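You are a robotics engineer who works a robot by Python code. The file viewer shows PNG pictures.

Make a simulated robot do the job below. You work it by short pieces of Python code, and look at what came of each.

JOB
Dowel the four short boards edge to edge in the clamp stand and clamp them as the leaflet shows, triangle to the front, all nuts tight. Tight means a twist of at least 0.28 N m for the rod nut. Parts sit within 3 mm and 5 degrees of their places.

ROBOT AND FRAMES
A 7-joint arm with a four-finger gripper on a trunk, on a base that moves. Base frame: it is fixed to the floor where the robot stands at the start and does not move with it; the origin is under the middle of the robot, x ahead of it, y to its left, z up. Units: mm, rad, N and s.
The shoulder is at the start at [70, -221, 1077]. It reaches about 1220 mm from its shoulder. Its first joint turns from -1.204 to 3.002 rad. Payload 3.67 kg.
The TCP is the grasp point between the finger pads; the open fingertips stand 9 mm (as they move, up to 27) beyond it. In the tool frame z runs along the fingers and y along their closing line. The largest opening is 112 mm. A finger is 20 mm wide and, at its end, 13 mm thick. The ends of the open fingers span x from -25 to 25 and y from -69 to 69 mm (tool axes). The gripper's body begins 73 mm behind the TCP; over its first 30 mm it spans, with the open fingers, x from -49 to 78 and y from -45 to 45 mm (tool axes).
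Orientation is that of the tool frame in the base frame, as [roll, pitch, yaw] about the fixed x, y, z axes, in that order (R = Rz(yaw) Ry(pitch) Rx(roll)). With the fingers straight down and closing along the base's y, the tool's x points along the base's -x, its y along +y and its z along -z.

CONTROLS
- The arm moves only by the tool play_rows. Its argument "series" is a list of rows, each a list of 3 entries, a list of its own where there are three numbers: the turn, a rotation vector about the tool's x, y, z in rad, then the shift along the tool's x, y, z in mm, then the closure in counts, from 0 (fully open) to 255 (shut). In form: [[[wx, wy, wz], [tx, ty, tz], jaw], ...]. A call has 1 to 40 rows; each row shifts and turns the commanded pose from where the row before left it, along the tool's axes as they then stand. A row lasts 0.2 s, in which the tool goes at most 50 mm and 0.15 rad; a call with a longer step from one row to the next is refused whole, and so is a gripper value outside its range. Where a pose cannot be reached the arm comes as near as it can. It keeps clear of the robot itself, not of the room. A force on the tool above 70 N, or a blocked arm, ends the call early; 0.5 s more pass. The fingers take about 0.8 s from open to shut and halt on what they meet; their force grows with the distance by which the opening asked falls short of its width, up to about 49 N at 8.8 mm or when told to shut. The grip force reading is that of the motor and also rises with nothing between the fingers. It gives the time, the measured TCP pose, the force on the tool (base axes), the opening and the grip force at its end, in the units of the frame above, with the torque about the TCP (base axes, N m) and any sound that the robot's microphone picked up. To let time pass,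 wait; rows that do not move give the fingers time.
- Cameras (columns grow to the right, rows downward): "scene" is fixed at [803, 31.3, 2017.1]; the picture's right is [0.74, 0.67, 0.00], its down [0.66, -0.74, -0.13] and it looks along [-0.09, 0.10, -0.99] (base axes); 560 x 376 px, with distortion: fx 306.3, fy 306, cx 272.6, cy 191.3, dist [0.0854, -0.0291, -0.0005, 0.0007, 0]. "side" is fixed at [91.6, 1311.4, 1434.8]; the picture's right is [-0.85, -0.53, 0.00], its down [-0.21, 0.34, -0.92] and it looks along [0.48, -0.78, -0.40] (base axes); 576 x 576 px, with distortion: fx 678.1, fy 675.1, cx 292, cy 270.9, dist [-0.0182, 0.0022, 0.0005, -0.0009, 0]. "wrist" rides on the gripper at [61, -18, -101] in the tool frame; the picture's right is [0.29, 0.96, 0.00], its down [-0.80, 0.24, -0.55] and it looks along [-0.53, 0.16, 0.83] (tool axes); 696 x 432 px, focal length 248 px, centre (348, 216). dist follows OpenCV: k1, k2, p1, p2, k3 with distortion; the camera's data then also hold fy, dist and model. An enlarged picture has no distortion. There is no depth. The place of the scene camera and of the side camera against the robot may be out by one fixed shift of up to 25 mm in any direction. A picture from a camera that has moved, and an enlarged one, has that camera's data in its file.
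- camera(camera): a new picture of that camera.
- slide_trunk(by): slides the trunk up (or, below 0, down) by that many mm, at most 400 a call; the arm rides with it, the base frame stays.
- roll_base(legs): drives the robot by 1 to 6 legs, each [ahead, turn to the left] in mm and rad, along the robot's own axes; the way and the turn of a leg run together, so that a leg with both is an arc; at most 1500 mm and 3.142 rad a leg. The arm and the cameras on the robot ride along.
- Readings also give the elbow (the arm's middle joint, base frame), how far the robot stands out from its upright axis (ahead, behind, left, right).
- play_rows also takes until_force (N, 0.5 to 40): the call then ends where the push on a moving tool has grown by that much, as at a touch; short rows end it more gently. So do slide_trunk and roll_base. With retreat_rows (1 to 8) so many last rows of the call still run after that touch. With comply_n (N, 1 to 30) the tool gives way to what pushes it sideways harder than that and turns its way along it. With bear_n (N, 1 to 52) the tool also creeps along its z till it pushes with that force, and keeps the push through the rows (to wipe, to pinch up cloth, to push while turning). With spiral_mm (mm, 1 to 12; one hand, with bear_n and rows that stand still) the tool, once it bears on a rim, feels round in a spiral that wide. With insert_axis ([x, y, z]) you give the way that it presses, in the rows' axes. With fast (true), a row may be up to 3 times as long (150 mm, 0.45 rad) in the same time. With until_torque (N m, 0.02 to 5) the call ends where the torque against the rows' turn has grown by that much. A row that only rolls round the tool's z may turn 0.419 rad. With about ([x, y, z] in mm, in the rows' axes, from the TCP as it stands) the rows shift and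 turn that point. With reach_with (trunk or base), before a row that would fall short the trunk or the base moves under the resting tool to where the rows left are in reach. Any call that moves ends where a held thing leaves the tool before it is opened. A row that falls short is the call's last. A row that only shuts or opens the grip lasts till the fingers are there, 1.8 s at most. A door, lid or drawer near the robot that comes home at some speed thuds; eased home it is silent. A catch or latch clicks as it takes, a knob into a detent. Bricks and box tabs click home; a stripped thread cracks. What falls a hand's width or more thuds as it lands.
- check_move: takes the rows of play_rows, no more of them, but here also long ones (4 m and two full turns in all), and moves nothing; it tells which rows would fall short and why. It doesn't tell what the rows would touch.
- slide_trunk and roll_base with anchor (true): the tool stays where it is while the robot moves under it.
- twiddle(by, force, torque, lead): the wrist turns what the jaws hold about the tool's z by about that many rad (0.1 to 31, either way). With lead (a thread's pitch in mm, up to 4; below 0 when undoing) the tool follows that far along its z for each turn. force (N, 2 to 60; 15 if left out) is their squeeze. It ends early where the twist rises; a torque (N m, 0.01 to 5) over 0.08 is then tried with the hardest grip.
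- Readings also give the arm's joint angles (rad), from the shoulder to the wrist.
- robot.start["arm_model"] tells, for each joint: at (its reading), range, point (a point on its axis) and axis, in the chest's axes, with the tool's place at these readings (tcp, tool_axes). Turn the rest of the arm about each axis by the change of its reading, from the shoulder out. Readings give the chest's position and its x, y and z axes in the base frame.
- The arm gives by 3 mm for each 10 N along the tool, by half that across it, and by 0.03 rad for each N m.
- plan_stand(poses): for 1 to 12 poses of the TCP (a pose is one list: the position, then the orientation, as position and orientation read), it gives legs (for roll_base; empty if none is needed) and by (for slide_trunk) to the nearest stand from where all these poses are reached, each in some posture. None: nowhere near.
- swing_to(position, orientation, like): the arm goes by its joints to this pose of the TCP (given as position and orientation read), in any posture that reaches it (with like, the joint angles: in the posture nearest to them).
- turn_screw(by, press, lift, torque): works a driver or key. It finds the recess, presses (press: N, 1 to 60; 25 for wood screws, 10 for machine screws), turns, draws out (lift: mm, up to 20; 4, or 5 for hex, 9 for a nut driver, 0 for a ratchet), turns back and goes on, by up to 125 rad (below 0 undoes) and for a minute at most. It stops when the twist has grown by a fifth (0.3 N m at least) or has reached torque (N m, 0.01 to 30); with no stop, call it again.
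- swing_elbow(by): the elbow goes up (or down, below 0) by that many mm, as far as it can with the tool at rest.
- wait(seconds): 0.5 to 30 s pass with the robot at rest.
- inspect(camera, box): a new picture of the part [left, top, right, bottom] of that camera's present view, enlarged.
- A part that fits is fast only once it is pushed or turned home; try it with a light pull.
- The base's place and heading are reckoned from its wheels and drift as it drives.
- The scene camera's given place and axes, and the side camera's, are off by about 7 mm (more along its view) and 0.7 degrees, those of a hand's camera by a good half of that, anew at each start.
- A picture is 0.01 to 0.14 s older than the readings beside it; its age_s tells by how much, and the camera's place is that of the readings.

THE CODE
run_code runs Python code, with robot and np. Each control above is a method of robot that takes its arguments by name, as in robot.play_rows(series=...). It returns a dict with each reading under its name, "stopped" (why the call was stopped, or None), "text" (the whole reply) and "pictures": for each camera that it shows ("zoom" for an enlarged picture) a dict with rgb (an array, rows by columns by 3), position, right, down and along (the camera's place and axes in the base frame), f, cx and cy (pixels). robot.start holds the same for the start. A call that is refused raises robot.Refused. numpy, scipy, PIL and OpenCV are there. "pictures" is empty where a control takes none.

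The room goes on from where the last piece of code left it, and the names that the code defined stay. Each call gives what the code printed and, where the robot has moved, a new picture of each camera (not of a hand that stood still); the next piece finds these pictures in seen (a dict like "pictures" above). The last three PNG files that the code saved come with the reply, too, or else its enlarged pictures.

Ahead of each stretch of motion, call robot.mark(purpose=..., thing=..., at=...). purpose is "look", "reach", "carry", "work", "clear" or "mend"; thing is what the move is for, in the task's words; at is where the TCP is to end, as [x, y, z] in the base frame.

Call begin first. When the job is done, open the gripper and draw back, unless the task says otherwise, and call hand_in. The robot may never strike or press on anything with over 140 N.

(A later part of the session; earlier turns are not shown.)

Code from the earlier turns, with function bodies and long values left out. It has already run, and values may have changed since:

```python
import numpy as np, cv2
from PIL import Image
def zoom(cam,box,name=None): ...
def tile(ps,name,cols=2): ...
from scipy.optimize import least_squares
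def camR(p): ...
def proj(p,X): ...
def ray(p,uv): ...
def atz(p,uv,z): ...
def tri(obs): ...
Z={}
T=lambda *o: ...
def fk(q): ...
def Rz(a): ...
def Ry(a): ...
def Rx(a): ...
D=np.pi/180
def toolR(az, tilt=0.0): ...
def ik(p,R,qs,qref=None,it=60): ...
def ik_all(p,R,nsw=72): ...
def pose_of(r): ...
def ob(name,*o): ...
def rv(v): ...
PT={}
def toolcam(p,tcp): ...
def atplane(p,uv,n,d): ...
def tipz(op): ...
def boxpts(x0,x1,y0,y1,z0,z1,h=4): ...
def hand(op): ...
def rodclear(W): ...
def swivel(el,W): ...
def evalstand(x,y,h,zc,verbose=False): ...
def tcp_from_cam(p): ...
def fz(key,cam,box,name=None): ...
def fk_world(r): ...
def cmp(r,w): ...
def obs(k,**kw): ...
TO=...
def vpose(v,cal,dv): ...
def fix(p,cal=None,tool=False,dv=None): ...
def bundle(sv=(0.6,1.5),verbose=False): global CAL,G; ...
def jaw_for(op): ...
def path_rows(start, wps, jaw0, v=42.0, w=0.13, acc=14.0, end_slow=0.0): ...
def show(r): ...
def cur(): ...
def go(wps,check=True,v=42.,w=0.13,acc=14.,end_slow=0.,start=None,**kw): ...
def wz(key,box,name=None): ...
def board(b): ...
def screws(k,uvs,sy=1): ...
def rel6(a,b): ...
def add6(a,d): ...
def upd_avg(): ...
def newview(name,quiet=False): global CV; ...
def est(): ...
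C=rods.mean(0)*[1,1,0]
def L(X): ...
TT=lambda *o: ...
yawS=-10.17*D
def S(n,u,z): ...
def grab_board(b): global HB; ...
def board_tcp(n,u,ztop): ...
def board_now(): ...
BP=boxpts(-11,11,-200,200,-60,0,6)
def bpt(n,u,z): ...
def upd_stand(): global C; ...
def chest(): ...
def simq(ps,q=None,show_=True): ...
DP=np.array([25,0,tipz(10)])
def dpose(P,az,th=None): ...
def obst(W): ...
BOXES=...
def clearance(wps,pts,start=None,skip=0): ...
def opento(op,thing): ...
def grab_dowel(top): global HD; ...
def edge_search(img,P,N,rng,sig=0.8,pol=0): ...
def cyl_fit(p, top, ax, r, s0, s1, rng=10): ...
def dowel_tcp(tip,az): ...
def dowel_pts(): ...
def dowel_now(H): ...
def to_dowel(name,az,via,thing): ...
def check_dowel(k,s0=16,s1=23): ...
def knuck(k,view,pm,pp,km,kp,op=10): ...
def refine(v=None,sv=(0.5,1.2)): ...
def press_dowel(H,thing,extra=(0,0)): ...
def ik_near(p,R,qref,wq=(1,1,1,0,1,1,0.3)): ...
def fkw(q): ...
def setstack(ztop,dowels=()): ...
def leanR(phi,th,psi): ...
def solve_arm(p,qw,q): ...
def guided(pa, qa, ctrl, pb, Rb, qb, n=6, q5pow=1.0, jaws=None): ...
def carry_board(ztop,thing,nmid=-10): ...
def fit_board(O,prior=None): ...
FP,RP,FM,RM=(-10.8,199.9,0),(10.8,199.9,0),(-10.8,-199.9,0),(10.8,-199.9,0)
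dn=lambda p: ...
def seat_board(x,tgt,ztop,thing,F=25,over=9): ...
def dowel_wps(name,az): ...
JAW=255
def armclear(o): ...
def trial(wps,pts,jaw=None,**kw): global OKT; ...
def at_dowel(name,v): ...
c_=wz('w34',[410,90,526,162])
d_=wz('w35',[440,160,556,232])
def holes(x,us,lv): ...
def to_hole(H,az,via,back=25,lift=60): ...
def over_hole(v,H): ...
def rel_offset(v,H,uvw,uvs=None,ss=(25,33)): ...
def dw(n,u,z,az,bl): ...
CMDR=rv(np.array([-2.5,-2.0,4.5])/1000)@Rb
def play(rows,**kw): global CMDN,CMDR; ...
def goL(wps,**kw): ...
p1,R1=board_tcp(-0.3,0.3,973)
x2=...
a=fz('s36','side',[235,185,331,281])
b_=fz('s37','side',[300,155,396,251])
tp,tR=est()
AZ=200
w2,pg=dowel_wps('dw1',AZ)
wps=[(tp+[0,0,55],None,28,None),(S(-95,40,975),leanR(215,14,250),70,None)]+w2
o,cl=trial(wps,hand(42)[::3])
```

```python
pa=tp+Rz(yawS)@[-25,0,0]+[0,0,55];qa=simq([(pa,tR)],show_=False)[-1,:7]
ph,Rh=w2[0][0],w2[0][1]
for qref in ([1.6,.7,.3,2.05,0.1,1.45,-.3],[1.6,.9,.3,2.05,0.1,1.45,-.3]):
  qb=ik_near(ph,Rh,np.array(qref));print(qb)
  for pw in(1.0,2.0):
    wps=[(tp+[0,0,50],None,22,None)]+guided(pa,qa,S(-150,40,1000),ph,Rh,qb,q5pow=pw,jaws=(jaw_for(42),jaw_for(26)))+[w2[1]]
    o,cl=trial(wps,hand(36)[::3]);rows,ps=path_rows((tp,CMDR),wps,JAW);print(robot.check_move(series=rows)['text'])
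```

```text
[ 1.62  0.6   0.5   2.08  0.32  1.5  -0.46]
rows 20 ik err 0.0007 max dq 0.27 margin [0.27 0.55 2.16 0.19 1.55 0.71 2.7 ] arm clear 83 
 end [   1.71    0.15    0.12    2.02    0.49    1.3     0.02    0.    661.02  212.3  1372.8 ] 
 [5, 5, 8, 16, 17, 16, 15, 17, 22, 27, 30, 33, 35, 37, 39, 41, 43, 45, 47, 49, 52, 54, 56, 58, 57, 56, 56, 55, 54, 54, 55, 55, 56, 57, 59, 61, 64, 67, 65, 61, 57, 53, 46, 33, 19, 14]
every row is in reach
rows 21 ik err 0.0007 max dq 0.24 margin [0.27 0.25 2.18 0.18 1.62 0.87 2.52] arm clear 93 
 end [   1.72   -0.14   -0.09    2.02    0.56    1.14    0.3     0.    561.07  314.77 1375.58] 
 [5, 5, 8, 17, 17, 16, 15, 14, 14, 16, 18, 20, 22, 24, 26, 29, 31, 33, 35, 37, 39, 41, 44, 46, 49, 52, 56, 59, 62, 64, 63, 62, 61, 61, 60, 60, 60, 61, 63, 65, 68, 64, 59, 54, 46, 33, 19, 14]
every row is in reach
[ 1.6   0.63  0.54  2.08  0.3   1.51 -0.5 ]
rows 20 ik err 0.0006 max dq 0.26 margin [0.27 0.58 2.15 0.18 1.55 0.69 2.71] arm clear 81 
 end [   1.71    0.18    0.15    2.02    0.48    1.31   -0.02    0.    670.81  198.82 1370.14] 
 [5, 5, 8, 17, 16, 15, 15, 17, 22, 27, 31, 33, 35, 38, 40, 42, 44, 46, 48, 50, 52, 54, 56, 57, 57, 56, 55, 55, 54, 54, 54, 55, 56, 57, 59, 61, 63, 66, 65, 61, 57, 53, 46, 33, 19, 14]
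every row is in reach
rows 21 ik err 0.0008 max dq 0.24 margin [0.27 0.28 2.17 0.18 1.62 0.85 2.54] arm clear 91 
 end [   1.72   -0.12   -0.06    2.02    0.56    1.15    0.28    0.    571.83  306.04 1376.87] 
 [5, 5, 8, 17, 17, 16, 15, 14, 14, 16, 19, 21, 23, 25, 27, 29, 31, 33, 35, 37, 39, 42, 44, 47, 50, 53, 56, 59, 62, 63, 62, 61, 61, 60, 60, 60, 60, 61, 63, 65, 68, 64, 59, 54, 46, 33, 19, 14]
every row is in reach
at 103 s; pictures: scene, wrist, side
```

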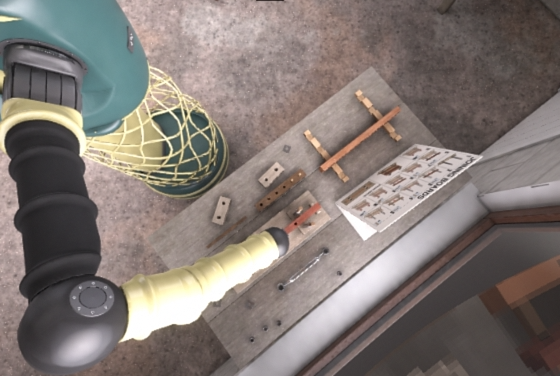

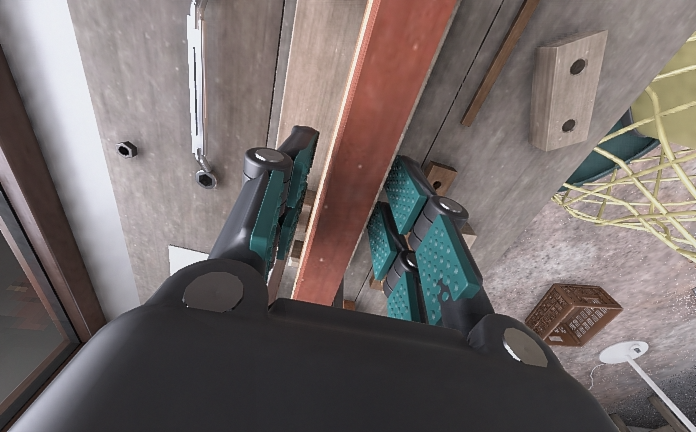

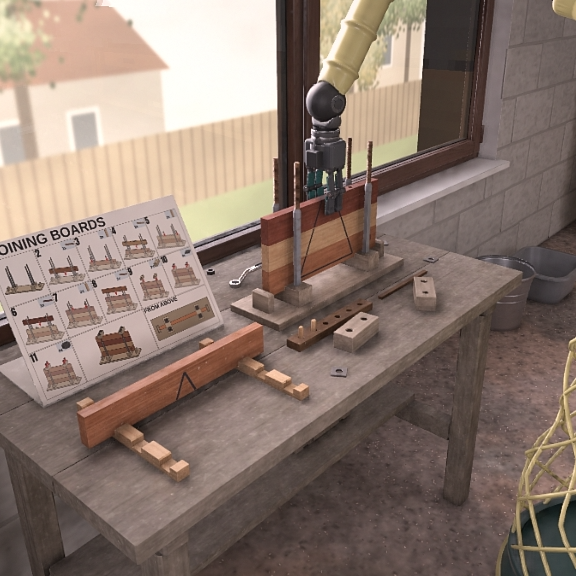

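```python
wps=[(tp+[0,0,50],None,22,None)]+guided(pa,qa,S(-150,40,1000),ph,Rh,qb,q5pow=1.2,jaws=(jaw_for(42),jaw_for(26)))+[w2[1]]
o,cl=trial(wps,hand(40)[::3]);assert OKT and cl.min()>6
robot.mark(purpose='reach',thing='fifth dowel',at=pg.tolist())
goL(wps,v=38)
a,ydow=at_dowel('dw1','v39')
b_=fz('s38','side',[235,185,331,281]);c_=fz('s39','side',[300,155,396,251]);d_=fz('c25','scene',[255,185,348,247]);e_=fz('c26','scene',[190,240,283,302]);Image.fromarray(a['rgb']).save('a.png');tile([b_,c_],'b.png');tile([d_,e_],'c.png')
```

```text
rows 20 ik err 0.0008 max dq 0.26 margin [0.27 0.5  2.16 0.18 1.59 0.74 2.67] arm clear 84 
 end [   1.72    0.09    0.09    2.02    0.5     1.27    0.07    0.    644.91  232.72 1375.96] 
 [7, 7, 10, 17, 17, 16, 15, 15, 19, 23, 26, 29, 31, 33, 35, 37, 39, 41, 43, 45, 48, 50, 52, 55, 57, 59, 58, 57, 56, 56, 56, 56, 56, 57, 58, 59, 62, 64, 67, 62, 57, 53, 46, 33, 19, 14]
t 108.1 pos [711.0, 230.0, 781.1] ori [3.139, 0.955, -2.975] F [-0.4, 0.7, -0.1] M [0.0, -0.04, -0.02] op 26.6 0.1 q [1.717, 0.108, 0.094, 2.021, 0.497, 1.274, 0.059] stop: None
  > joints allow a turn about the tool's z of: [4.712, -3.491]
  meas-cmd mrad [ 0.64  5.1  -2.86]
  rows 20 err [-1.01 -1.24 -0.65] [ 0.64  5.11 -2.85]
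v39 cam-tcp [ 1.34  0.32  1.11 -2.19 -0.96 -0.9 ] fk-tcp [ 1.    0.39  0.14 -2.53 -0.69 -1.56] 
  est [710.85 230.22 780.22] [ 179.83   54.75 -170.37]
grip pt in tool [22.88  0.76 26.4 ] [25.   0.  26.1]
fit [-0.96  0.    4.92] [-0.08 -0.99  0.12] dowel y in tool 1.7385125808527258 top px [[325.58 377.02]]
at 108 s; pictures: scene, wrist, side, a.png, b.png, c.png
```

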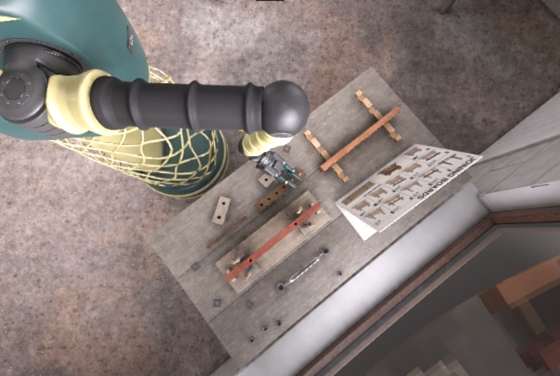

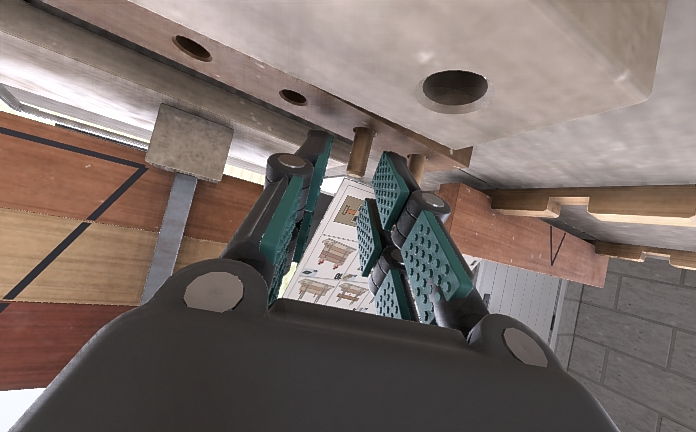

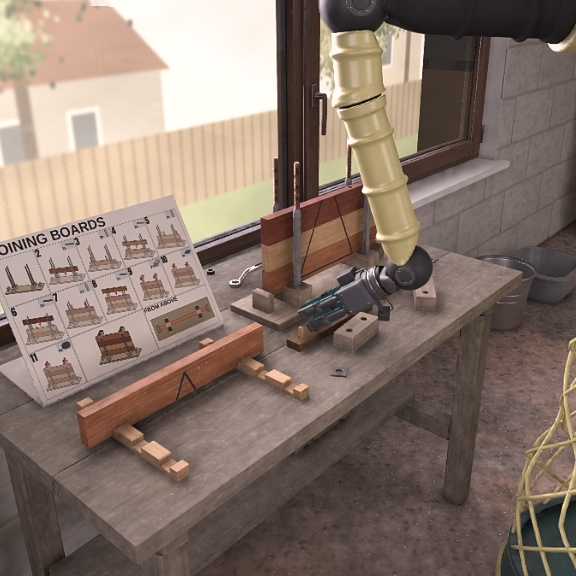

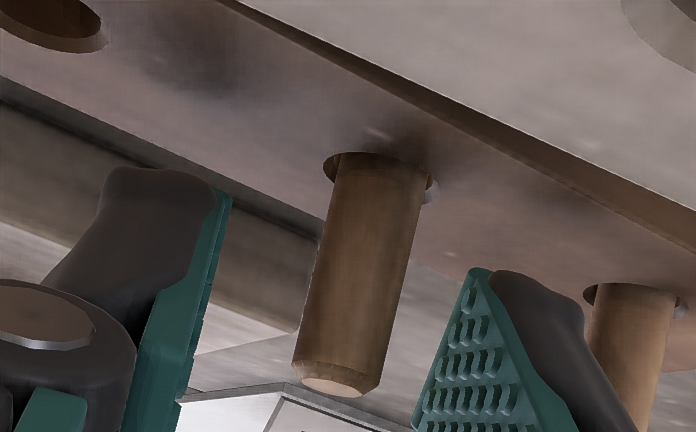

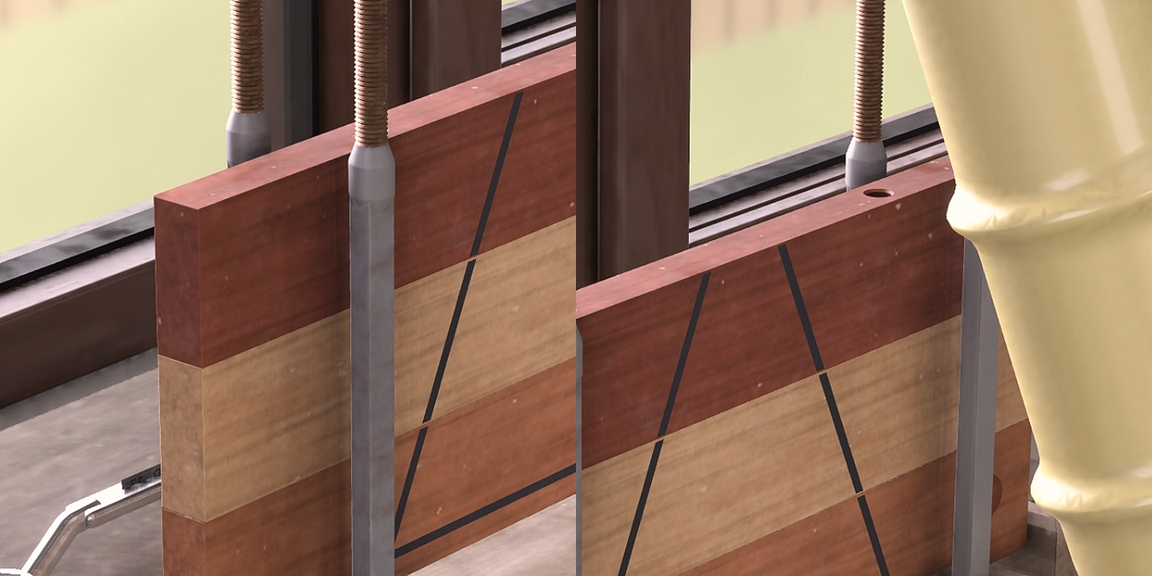

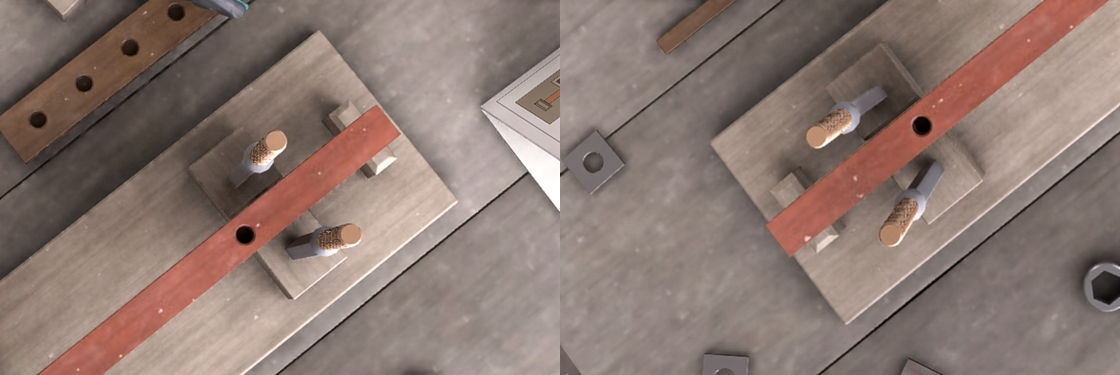

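```python
x=fit_board([('s38',(198,209),FP),('s38',(154,195),RP),('s39',(302.5,193),(0,-100,0)),('c25',(376,106),FP),('c25',(399,136),RP),('c25',(245.5,235),(0,95.2,0)),('c26',(206,224),FM),('c26',(230,256),RM),('c26',(361.5,125),(0,-100,0))])
holes(x,(95.2,-100),3)
tp,tR=est();b=Rz(yawS+AZ*D)@[1,0,0];d=tR.T@(-b*1.3+[0,0,2.3])+[0,1.5,0]
play([[[0,0,0],[float(x) for x in d],jaw_for(17)],[[0,0,0],[0,0,0],255]])
newview('v40')
a=wz('w39',[300,95,416,185]);b_=fz('s40','side',[290,255,386,351]);tile([a,b_],'a.png')
print(proj(fix(a),PT['dw1']))
```

```text
fit (n,u,z) [ -0.77   0.44 947.06] rot [ 0.19 -0.31  0.28] rms 0.88
[ -0.8   95.64 947.08]
[ -0.74 -99.56 947.04]
t 108.8 pos [711.6, 230.5, 783.0] ori [3.137, 0.955, -2.976] F [-1.6, 1.1, 1.1] M [0.0, 0.01, -0.01] op 10.1 48.4 q [1.723, 0.11, 0.094, 2.023, 0.497, 1.271, 0.058] stop: None
  > joints allow a turn about the tool's z of: [4.712, -3.491]
  meas-cmd mrad [ 1.65  4.28 -1.65]
v40 cam-tcp [-0.88  1.02  2.03 -2.03 -0.54 -0.36] fk-tcp [ 0.52 -0.29  0.91 -1.14 -0.81  0.09] 
  est [712.41 230.89 782.53] [ 179.68   54.74 -170.5 ]
[[329.64 352.67]]
at 109 s; pictures: scene, wrist, side, a.png
```

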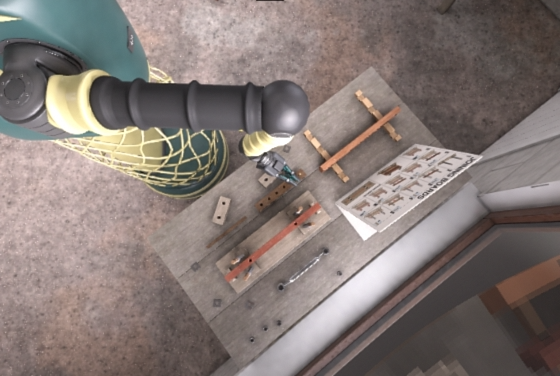

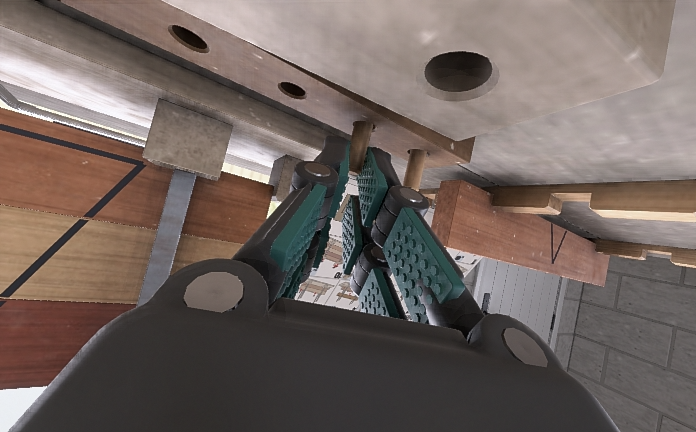

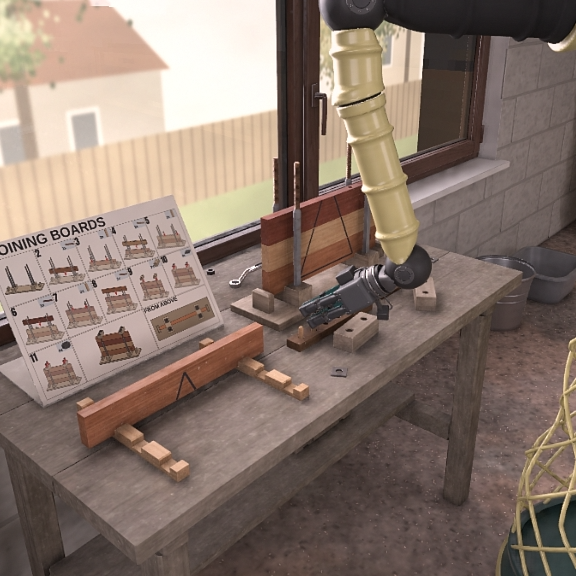

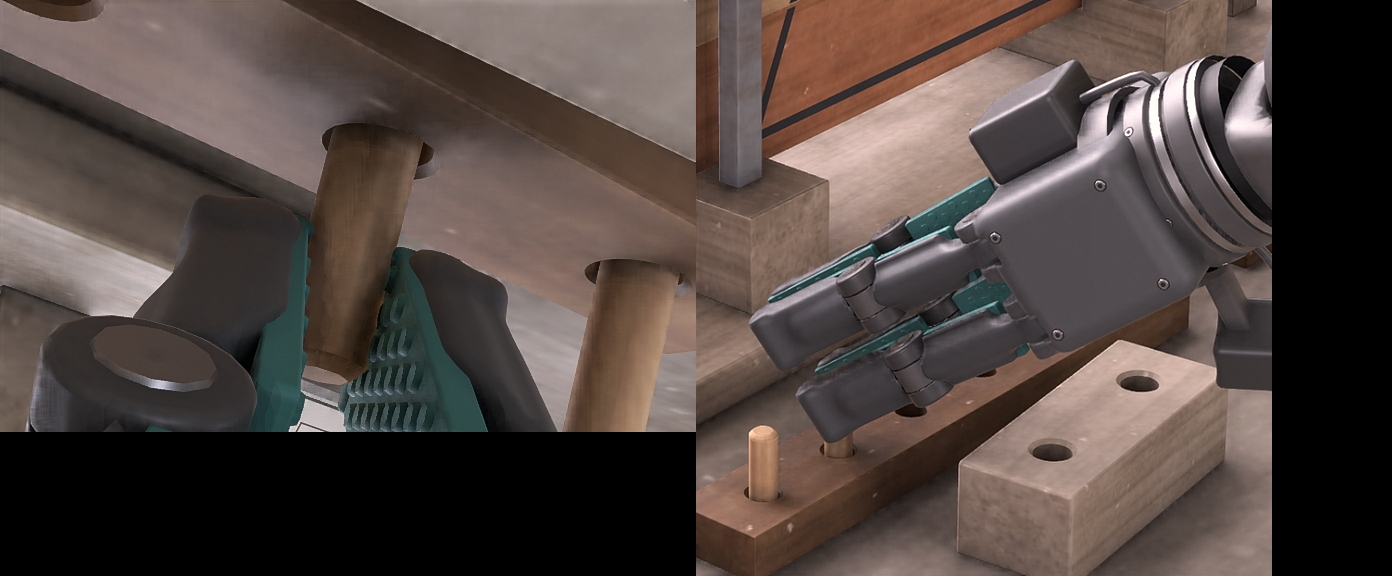

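```python
screws('s40',[(405,185),(468,284),(299,238),(362,334)]);refine();grab_dowel(PT['dw1'])
def adj_dowel(kw,uvtop,ks=None,uvs=None):
    global HD
    tp,tR=est();pt,ax=HD;e1=np.cross(ax,[0,1,0])
    def res(x):
        q=pt+x[0]*ax+x[1]*e1;r=[(proj(fix(Z[kw],tool=True),q)[0]-uvtop)/2.5,[x[1]/0.6]]
        if ks:
            p=fix(Z[ks]);A=proj(p,[tp+tR@(q+s*ax) for s in(15,30)]);n=A[1]-A[0];n=np.array([-n[1],n[0]])/np.linalg.norm(n);r.append([(np.array(uvs)-A[0])@n/0.7])
        return np.concatenate(r)
    x=least_squares(res,[0,0.]).x;HD=(pt+x[0]*ax+x[1]*e1,ax);print('adj',x,HD[0])
adj_dowel('w39',(322,376),'s40',(142.5,445));check_dowel('w39',16,22)
H=PT['H3+'];AZ=230;p1,R1=dowel_tcp(H+[0,0,8],AZ);p2,_=dowel_tcp(H-[0,0,18],AZ);bb=Rz(yawS+AZ*D)@[1,0,0]
wps=[(est()[0]+[0,0,60],None,35),dw(-108,110,900,208,70),dw(-58,45,965,226,40),(p1+bb*20+[0,0,10],R1,20),(p1,R1,0)]
o,cl=trial(wps,np.vstack([hand(10)[::2],dowel_pts()]));print('final',rodclear((hand(18)@R1.T+p2-C)@Rz(yawS)));assert OKT and cl.min()>6
robot.mark(purpose='carry',thing='fifth dowel into the third board',at=p2.tolist())
goL(wps,v=35)
over_hole('v41',H)
```

```text
dv [-1.26 -0.38  0.03  0.15 -0.27  0.45] res [-0.9  0.3 -0.8 -0.1  0.9 -0.8  0.   0.5]
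dowel top in tool [13.32  0.   19.21] tilt 54.76024725136705
adj [-2.48 -0.22] [11.42  0.   17.6 ]
dowel lateral, lean, radius [-0.04  0.    4.92] top px [[319.4  375.37]]
rows 13 ik err 0.0007 max dq 0.25 margin [0.69 0.51 2.07 0.09 2.3  0.73 2.86] arm clear 82 
 end [   2.25    0.35   -0.46    2.25   -0.55    1.06    0.14    0.    659.23   42.85 1613.41] 
 [16, 31, 46, 53, 62, 64, 66, 69, 62, 56, 50, 45, 41, 39, 38, 37, 40, 40, 40, 42, 43, 37, 27, 20, 16, 11, 8]
final 11.940548939774018
t 112.5 pos [835.8, 90.7, 1011.6] ori [-3.134, 0.953, -2.444] F [-0.3, 0.3, 0.6] M [0.0, -0.02, 0.0] op 10.1 48.9 q [2.25, 0.34, -0.464, 2.248, -0.548, 1.061, 0.141] stop: None
  > joints allow a turn about the tool's z of: [4.363, -4.189]
  meas-cmd mrad [-5.15 -0.72 -3.77]
  rows 14 err [1.31 0.91 1.04] [-5.13 -0.71 -3.77]
v41 cam-tcp [ 1.5   1.22  0.43 -1.29  0.02  0.31] fk-tcp [ 2.3   0.38  0.18 -2.31  0.1  -2.78] 
  est [ 835.03   90.75 1010.45] [-179.57   54.6  -139.95]
tip - hole (n,u,z) [0.46 0.75 7.87] axis [   1.55   -4.94 -999.99]
hole px [[379.91  85.89]] [[989.8  406.23]]
at 113 s; pictures: scene, wrist, side, a.png, b.png
```

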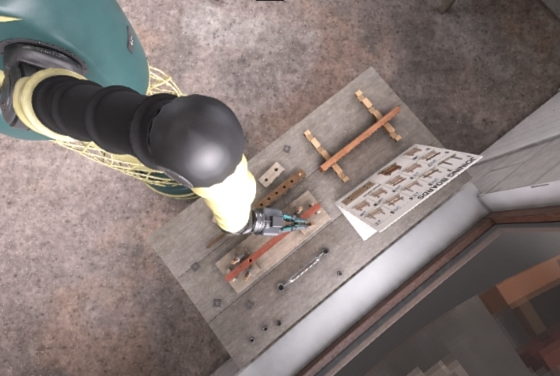

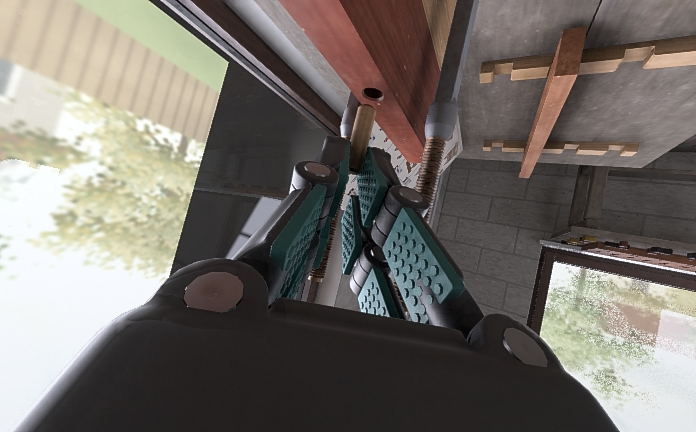

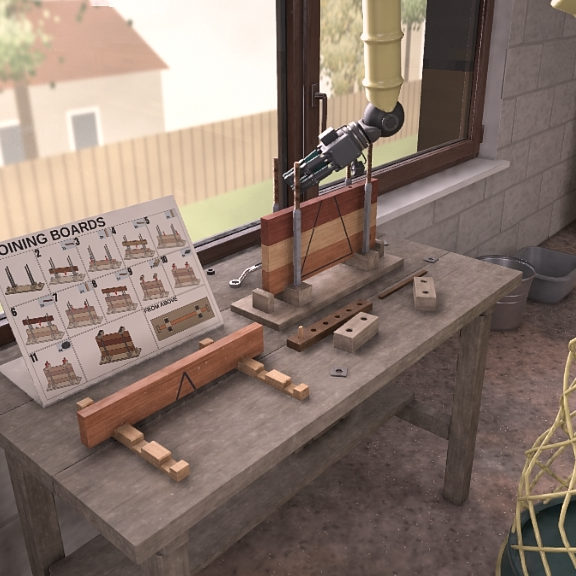

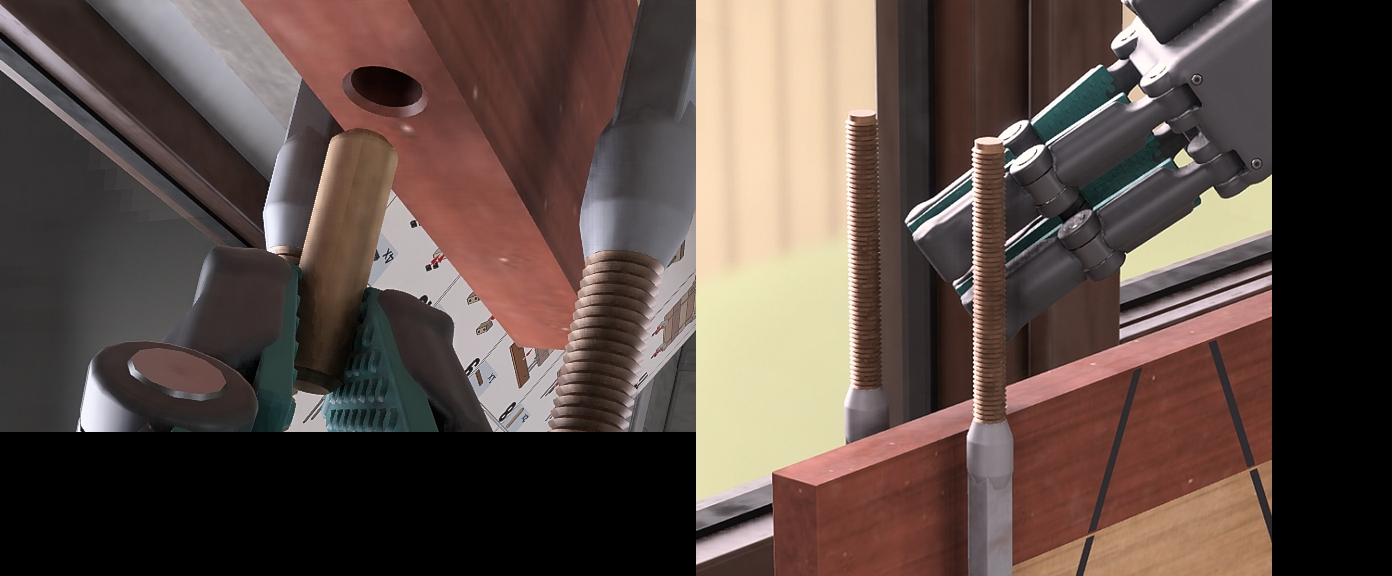

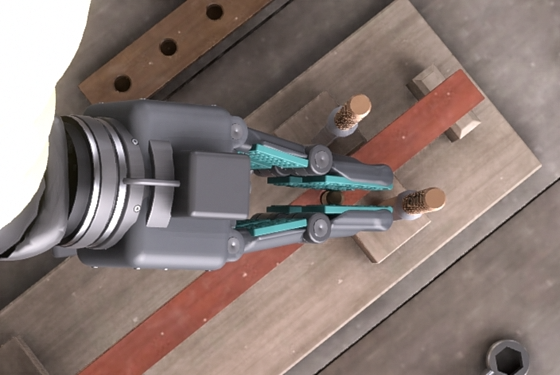

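```python
obs('v41z',H3P=(385,92));Z['v41z']['sig']=1.5;knuck('v41c','v41',(233,244),(237,130),(319,229),(320,159))
TO.append(('v41s',(501,79),lambda g:(-g[0],g[1],g[3]),0.7));TO.append(('v41s',(561,164),lambda g:(g[0],g[1],g[3]),0.7))
refine();de=rel_offset('v41',H,(385,92))
press_dowel(H,'fifth dowel: press it into the third board',-de)
newview('v42');dowel_now(H)
a=wz('w40',[305,95,421,185],'a.png')
```

```text
dv [-0.07 -1.36 -0.03 -0.08 -0.01 -0.7 ] res [-0.1 -0.2  0.6  1.7 -0.4  0.6  1.5 -2.   2.3 -0.6  1.   0.8  0.7 -0.5]
tip - hole (n,u,z) [ 0.63 -0.62  7.84] axis [   1.57   -5.03 -999.99]
v41z lateral 0.99 radius 4.99 fit 0.07 lean -0.013
offset [ 0.74 -0.68]
tip - hole (n,u,z) [ 0.63 -0.62  7.84] axis [   1.57   -5.03 -999.99]
t 114.8 pos [833.5, 92.5, 985.1] ori [-3.133, 0.954, -2.44] F [-1.0, -1.7, 3.0] M [-0.04, -0.02, 0.0] op 10.1 49.0 q [2.192, 0.356, -0.438, 2.224, -0.527, 1.089, 0.124] stop: stopped in row 8: the force on the tool changed by as much as was asked; the commanded pose now lies on the row's line, as far along as the tool got
  > joints allow a turn about the tool's z of: [4.538, -4.189]
  > stopped in row 8: the force on the tool changed by as much as was asked; the commanded pose now lies on the row's line, as far along as the tool got
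  meas-cmd mrad [-4.09 -1.74  0.04]
  rows 8 err [-0.85  2.31  7.52] [ 0.3  -1.18  2.44]
v42 cam-tcp [ 0.13 -3.46  0.86  1.01  1.02  1.93] fk-tcp [ 1.28 -1.57  0.04  1.36  0.54  0.7 ] 
  est [834.56  91.19 984.55] [-179.53   54.63 -139.89]
tip - hole (n,u,z) [ -0.06   1.11 -18.03] axis [   2.16   -4.75 -999.99]
at 115 s; pictures: scene, wrist, side, a.png
```

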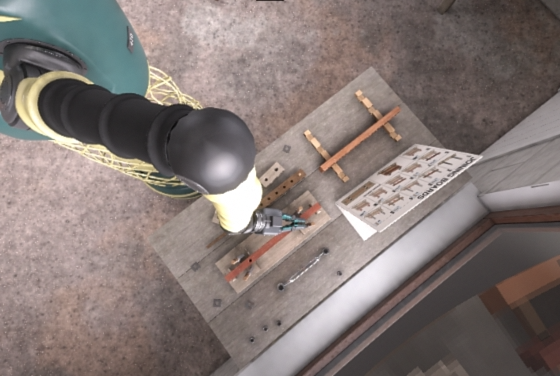

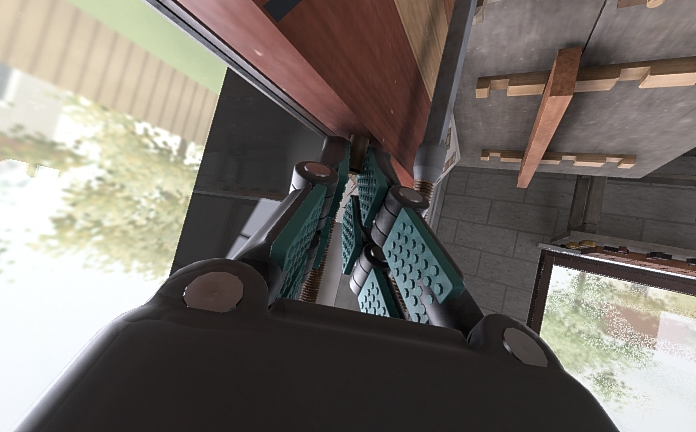

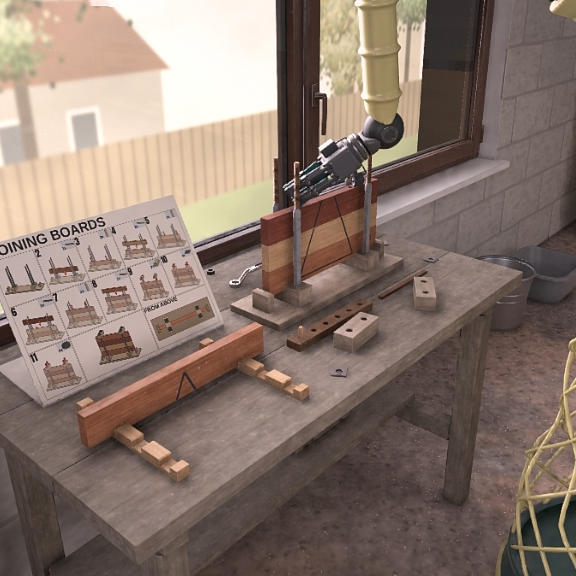

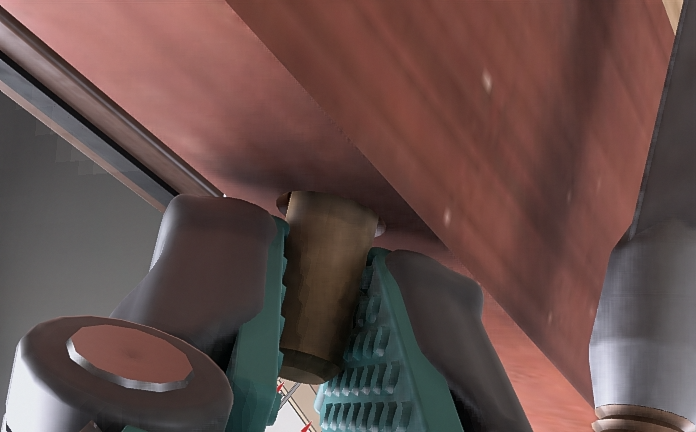

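```python
Hh=hand(18)
for th in(55,58,61):
    print(th,[round(rodclear((Hh-DP)@toolR(az*D,th*D).T+[-0.7,-99.6,950.5]),1) for az in(122,126,130,134,138)])
opento(19,'fifth dowel')
newview('v43',True);tp,tR=est();b=Rz(yawS+AZ*D)@[1,0,0]
TH=59*D;AZ=140;setstack(947)
w2,pg=dowel_wps('dw0',AZ)
wps=[(tp+b*10+[0,0,20],None,12,None),(tp+b*45+Rz(yawS)@[-15,0,0]+[0,0,22],None,25,None),(dpose(S(-125,100,900),195)[0],dpose(S(0,0,0),195)[1],80,None)]+w2
o,cl=trial(wps,hand(22)[::3]);rows,ps=path_rows((tp,CMDR),wps,JAW);print(robot.check_move(series=rows)['text'])
```

```text
55 [np.float64(6.9), np.float64(7.6), np.float64(7.9), np.float64(6.3), np.float64(4.7)]
58 [np.float64(9.1), np.float64(9.5), np.float64(9.4), np.float64(8.4), np.float64(6.6)]
61 [np.float64(9.6), np.float64(9.7), np.float64(9.6), np.float64(9.3), np.float64(8.7)]
t 115.4 pos [834.3, 92.0, 982.9] ori [-3.133, 0.954, -2.44] F [-0.27, -0.69, 2.58] M [-0.05, 0.01, 0.0] op 18.4 0.0 q [2.19, 0.356, -0.436, 2.224, -0.525, 1.089, 0.122] stop: None
  > joints allow a turn about the tool's z of: [4.538, -4.189]
  meas-cmd mrad [-4.09 -1.74  0.04]
rows 18 ik err 0.0007 max dq 0.21 margin [0.73 0.56 2.1  0.11 1.34 0.53 2.88] arm clear 74 
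 end [   1.62    0.16    0.44    1.54    1.52    1.47   -0.11    0.    660.14  214.69 1323.83] 
 [8, 9, 9, 17, 25, 28, 29, 31, 33, 36, 37, 39, 43, 46, 49, 52, 55, 57, 59, 60, 61, 62, 64, 65, 67, 69, 72, 75, 76, 72, 68, 64, 61, 58, 56, 54, 49, 44, 37, 32, 26]
every row is in reach
at 115 s; pictures: scene, wrist, side
```

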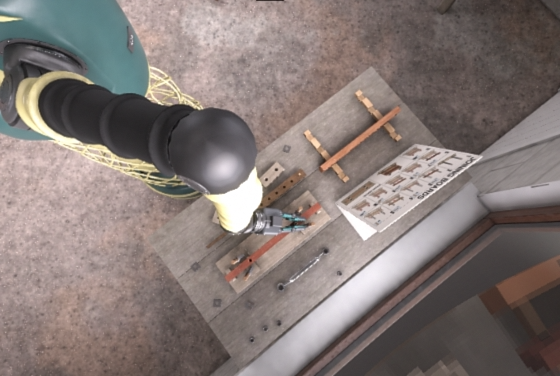

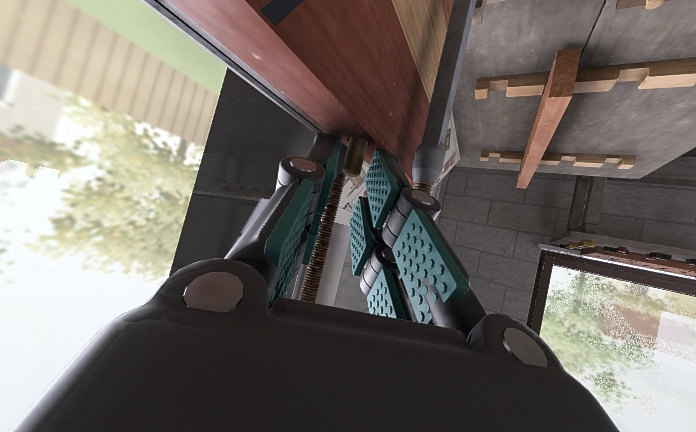

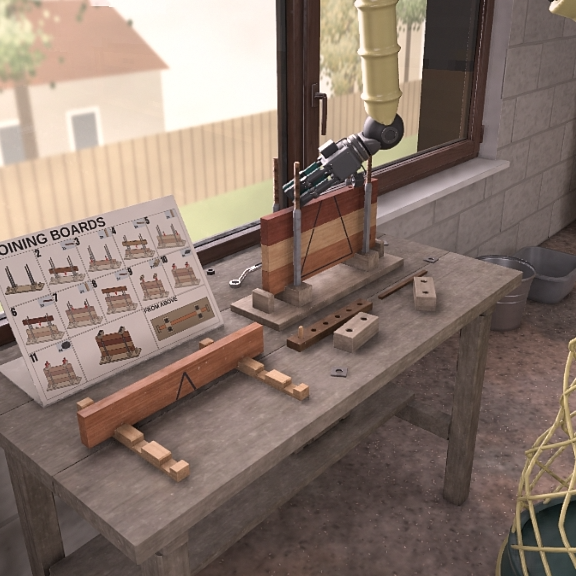

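```python
robot.mark(purpose='reach',thing='sixth dowel',at=pg.tolist())
goL(wps,v=38)
a,ydow=at_dowel('dw0','v44');Image.fromarray(a['rgb']).save('a.png')
print('nominal top px',proj(fix(a,tool=True),DP-14.3*np.array([np.sin(TH),0,np.cos(TH)])))
```

```text
t 119.9 pos [721.0, 277.5, 782.7] ori [-3.135, 1.026, 2.269] F [0.3, 0.9, 0.0] M [0.0, 0.01, 0.0] op 25.3 0.0 q [1.618, 0.164, 0.438, 1.545, 1.524, 1.468, -0.106] stop: None
  > joints allow a turn about the tool's z of: [3.142, -2.793]
  meas-cmd mrad [ 0.68  5.03 -2.61]
  rows 18 err [ 1.11 -1.71  1.56] [ 0.69  5.01 -2.61]
v44 cam-tcp [ 3.41  0.57 -0.01 -2.76 -1.46 -1.03] fk-tcp [ 1.78 -0.44  0.27 -2.26 -1.52  1.74] 
  est [720.5  278.16 781.18] [-179.74   58.84  129.98]
grip pt in tool [25.58  0.3  25.16] [25.   0.  26.1]
fit [0.02 0.   4.97] [-0.07 -0.99  0.12] dowel y in tool 0.24973392027362393 top px [[326.99 359.58]]
nominal top px [[322.82 360.34]]
at 120 s; pictures: scene, wrist, side, a.png
```

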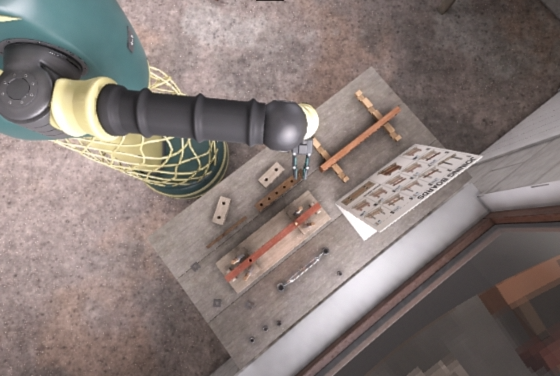

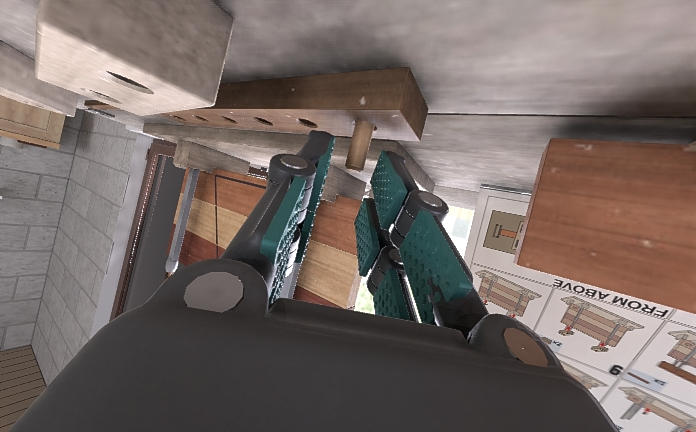

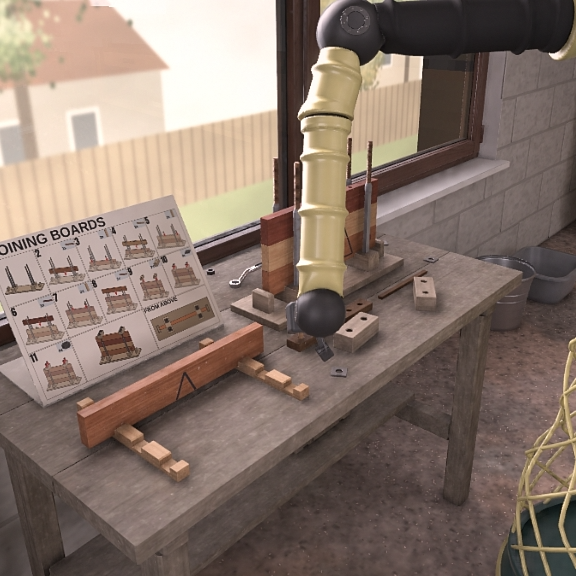

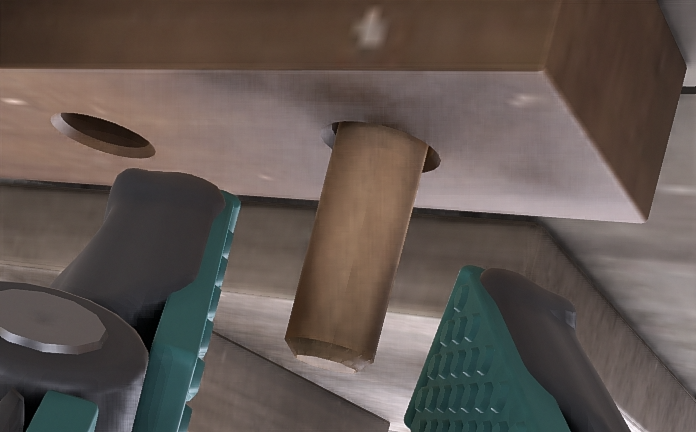

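```python
play([[[0,0,0],[0,0,0],255]])
newview('v45')
a=wz('w41',[300,95,416,185]);c_=fz('c27','scene',[255,125,348,187]);tile([a,c_],'a.png')
```

```text
t 120.8 pos [719.8, 278.1, 782.2] ori [-3.135, 1.026, 2.269] F [-0.08, -0.04, 0.18] M [-0.03, -0.01, 0.05] op 9.9 48.6 q [1.618, 0.162, 0.438, 1.545, 1.524, 1.47, -0.108] stop: None
  > joints allow a turn about the tool's z of: [3.142, -2.793]
  meas-cmd mrad [ 0.56  4.19 -2.17]
v45 cam-tcp [ 2.19  1.02 -0.45 -1.29 -1.33 -1.32] fk-tcp [ 0.79 -0.01  0.07 -3.81 -3.64 -1.21] 
  est [719.66 278.79 781.41] [-179.64   58.88  130.1 ]
at 121 s; pictures: scene, wrist, side, a.png
```

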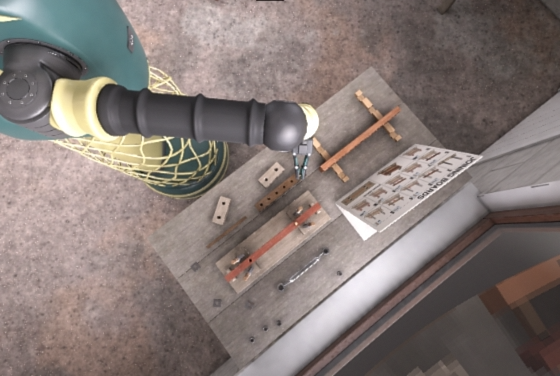

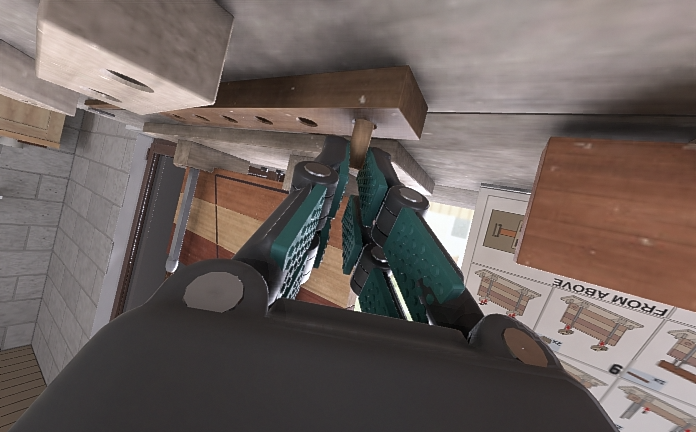

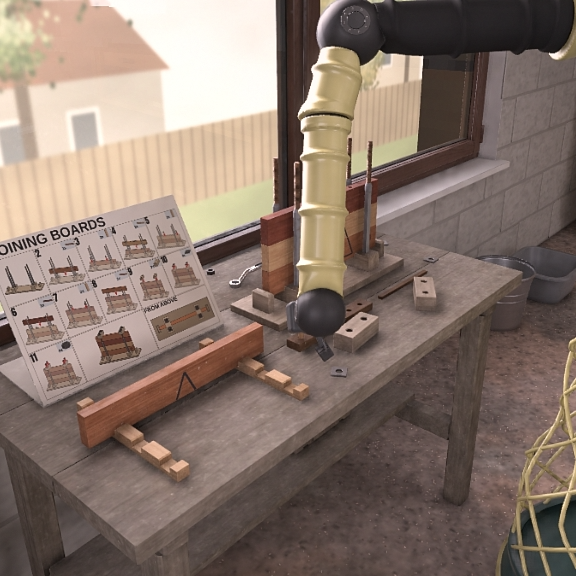

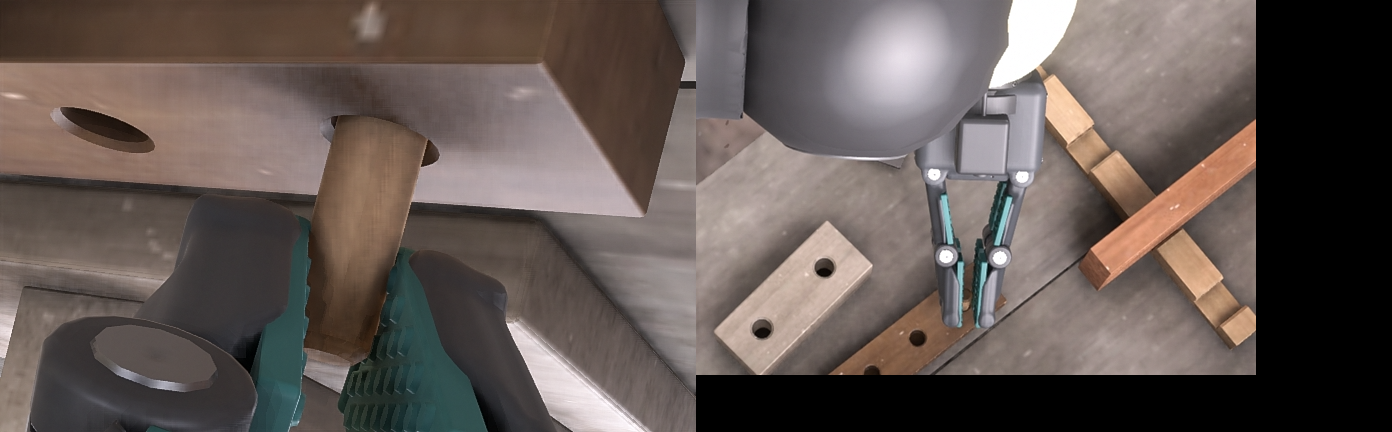

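```python
obs('w41',dw0=(325,357));Z['w41']['sig']=2.5;knuck('c27','v45',(238,175),(326,177),(249.5,256.5),(303.5,257))
refine();grab_dowel(PT['dw0']);check_dowel('w41',16,22)
setstack(947,(95.6,))
H=PT['H3-'];AZ=127;p1,R1=dowel_tcp(H+[0,0,8],AZ);p2,_=dowel_tcp(H-[0,0,18],AZ);bb=Rz(yawS+AZ*D)@[1,0,0]
wps=[(est()[0]+[0,0,60],None,35),dw(-100,80,925,132,90),dw(-48,-35,968,127,35),(p1+bb*20+[0,0,10],R1,20),(p1,R1,0)]
o,cl=trial(wps,np.vstack([hand(10)[::2],dowel_pts()]));print('final',rodclear((hand(18)@R1.T+p2-C)@Rz(yawS)));assert OKT and cl.min()>6
robot.mark(purpose='carry',thing='sixth dowel into the third board',at=p2.tolist())
goL(wps,v=35)
over_hole('v46',H)
```

```text
dv [ 0.36 -0.13  0.02  0.17 -0.05  0.16] res [ 0.6  0.4 -0.5 -0.8  0.4  0.   0.3 -0.7  0.4  0.8]
dowel top in tool [13.21  0.   18.48] tilt 58.87467292503253
dowel lateral, lean, radius [-0.04 -0.01  5.01] top px [[324.15 357.37]]
rows 16 ik err 0.0008 max dq 0.08 margin [0.67 0.57 2.12 0.36 1.32 0.5  2.87] arm clear 69 
 end [   2.29    0.73   -0.03    2.14    1.31    1.44   -0.13    0.    708.94 -123.65 1562.66] 
 [13, 28, 43, 58, 63, 63, 64, 67, 70, 73, 64, 56, 50, 45, 43, 43, 46, 50, 52, 53, 54, 50, 51, 52, 49, 45, 40, 35, 30, 24, 19, 16, 11, 8]
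final 9.499426208065348
t 124.8 pos [803.0, -90.0, 1011.5] ori [3.138, 1.023, 2.037] F [-0.3, 0.5, 0.1] M [-0.02, 0.01, -0.02] op 9.9 49.4 q [2.29, 0.731, -0.028, 2.135, 1.306, 1.44, -0.133] stop: None
  > joints allow a turn about the tool's z of: [3.316, -2.967]
  meas-cmd mrad [4.91 0.38 0.98]
  rows 17 err [ 1.   -0.66 -0.41] [4.91 0.39 1.  ]
v46 cam-tcp [ 1.   -0.57 -0.86  0.17 -2.19 -0.53] fk-tcp [-1.03 -0.81 -1.11  0.19 -3.77 -0.29] 
  est [ 802.34  -89.72 1011.85] [179.83  58.73 116.74]
tip - hole (n,u,z) [ 0.39 -0.14  7.92] axis [   -0.29     3.   -1000.  ]
hole px [[387.7   61.87]] [[980.72 403.22]]
at 125 s; pictures: scene, wrist, side, a.png, b.png
```

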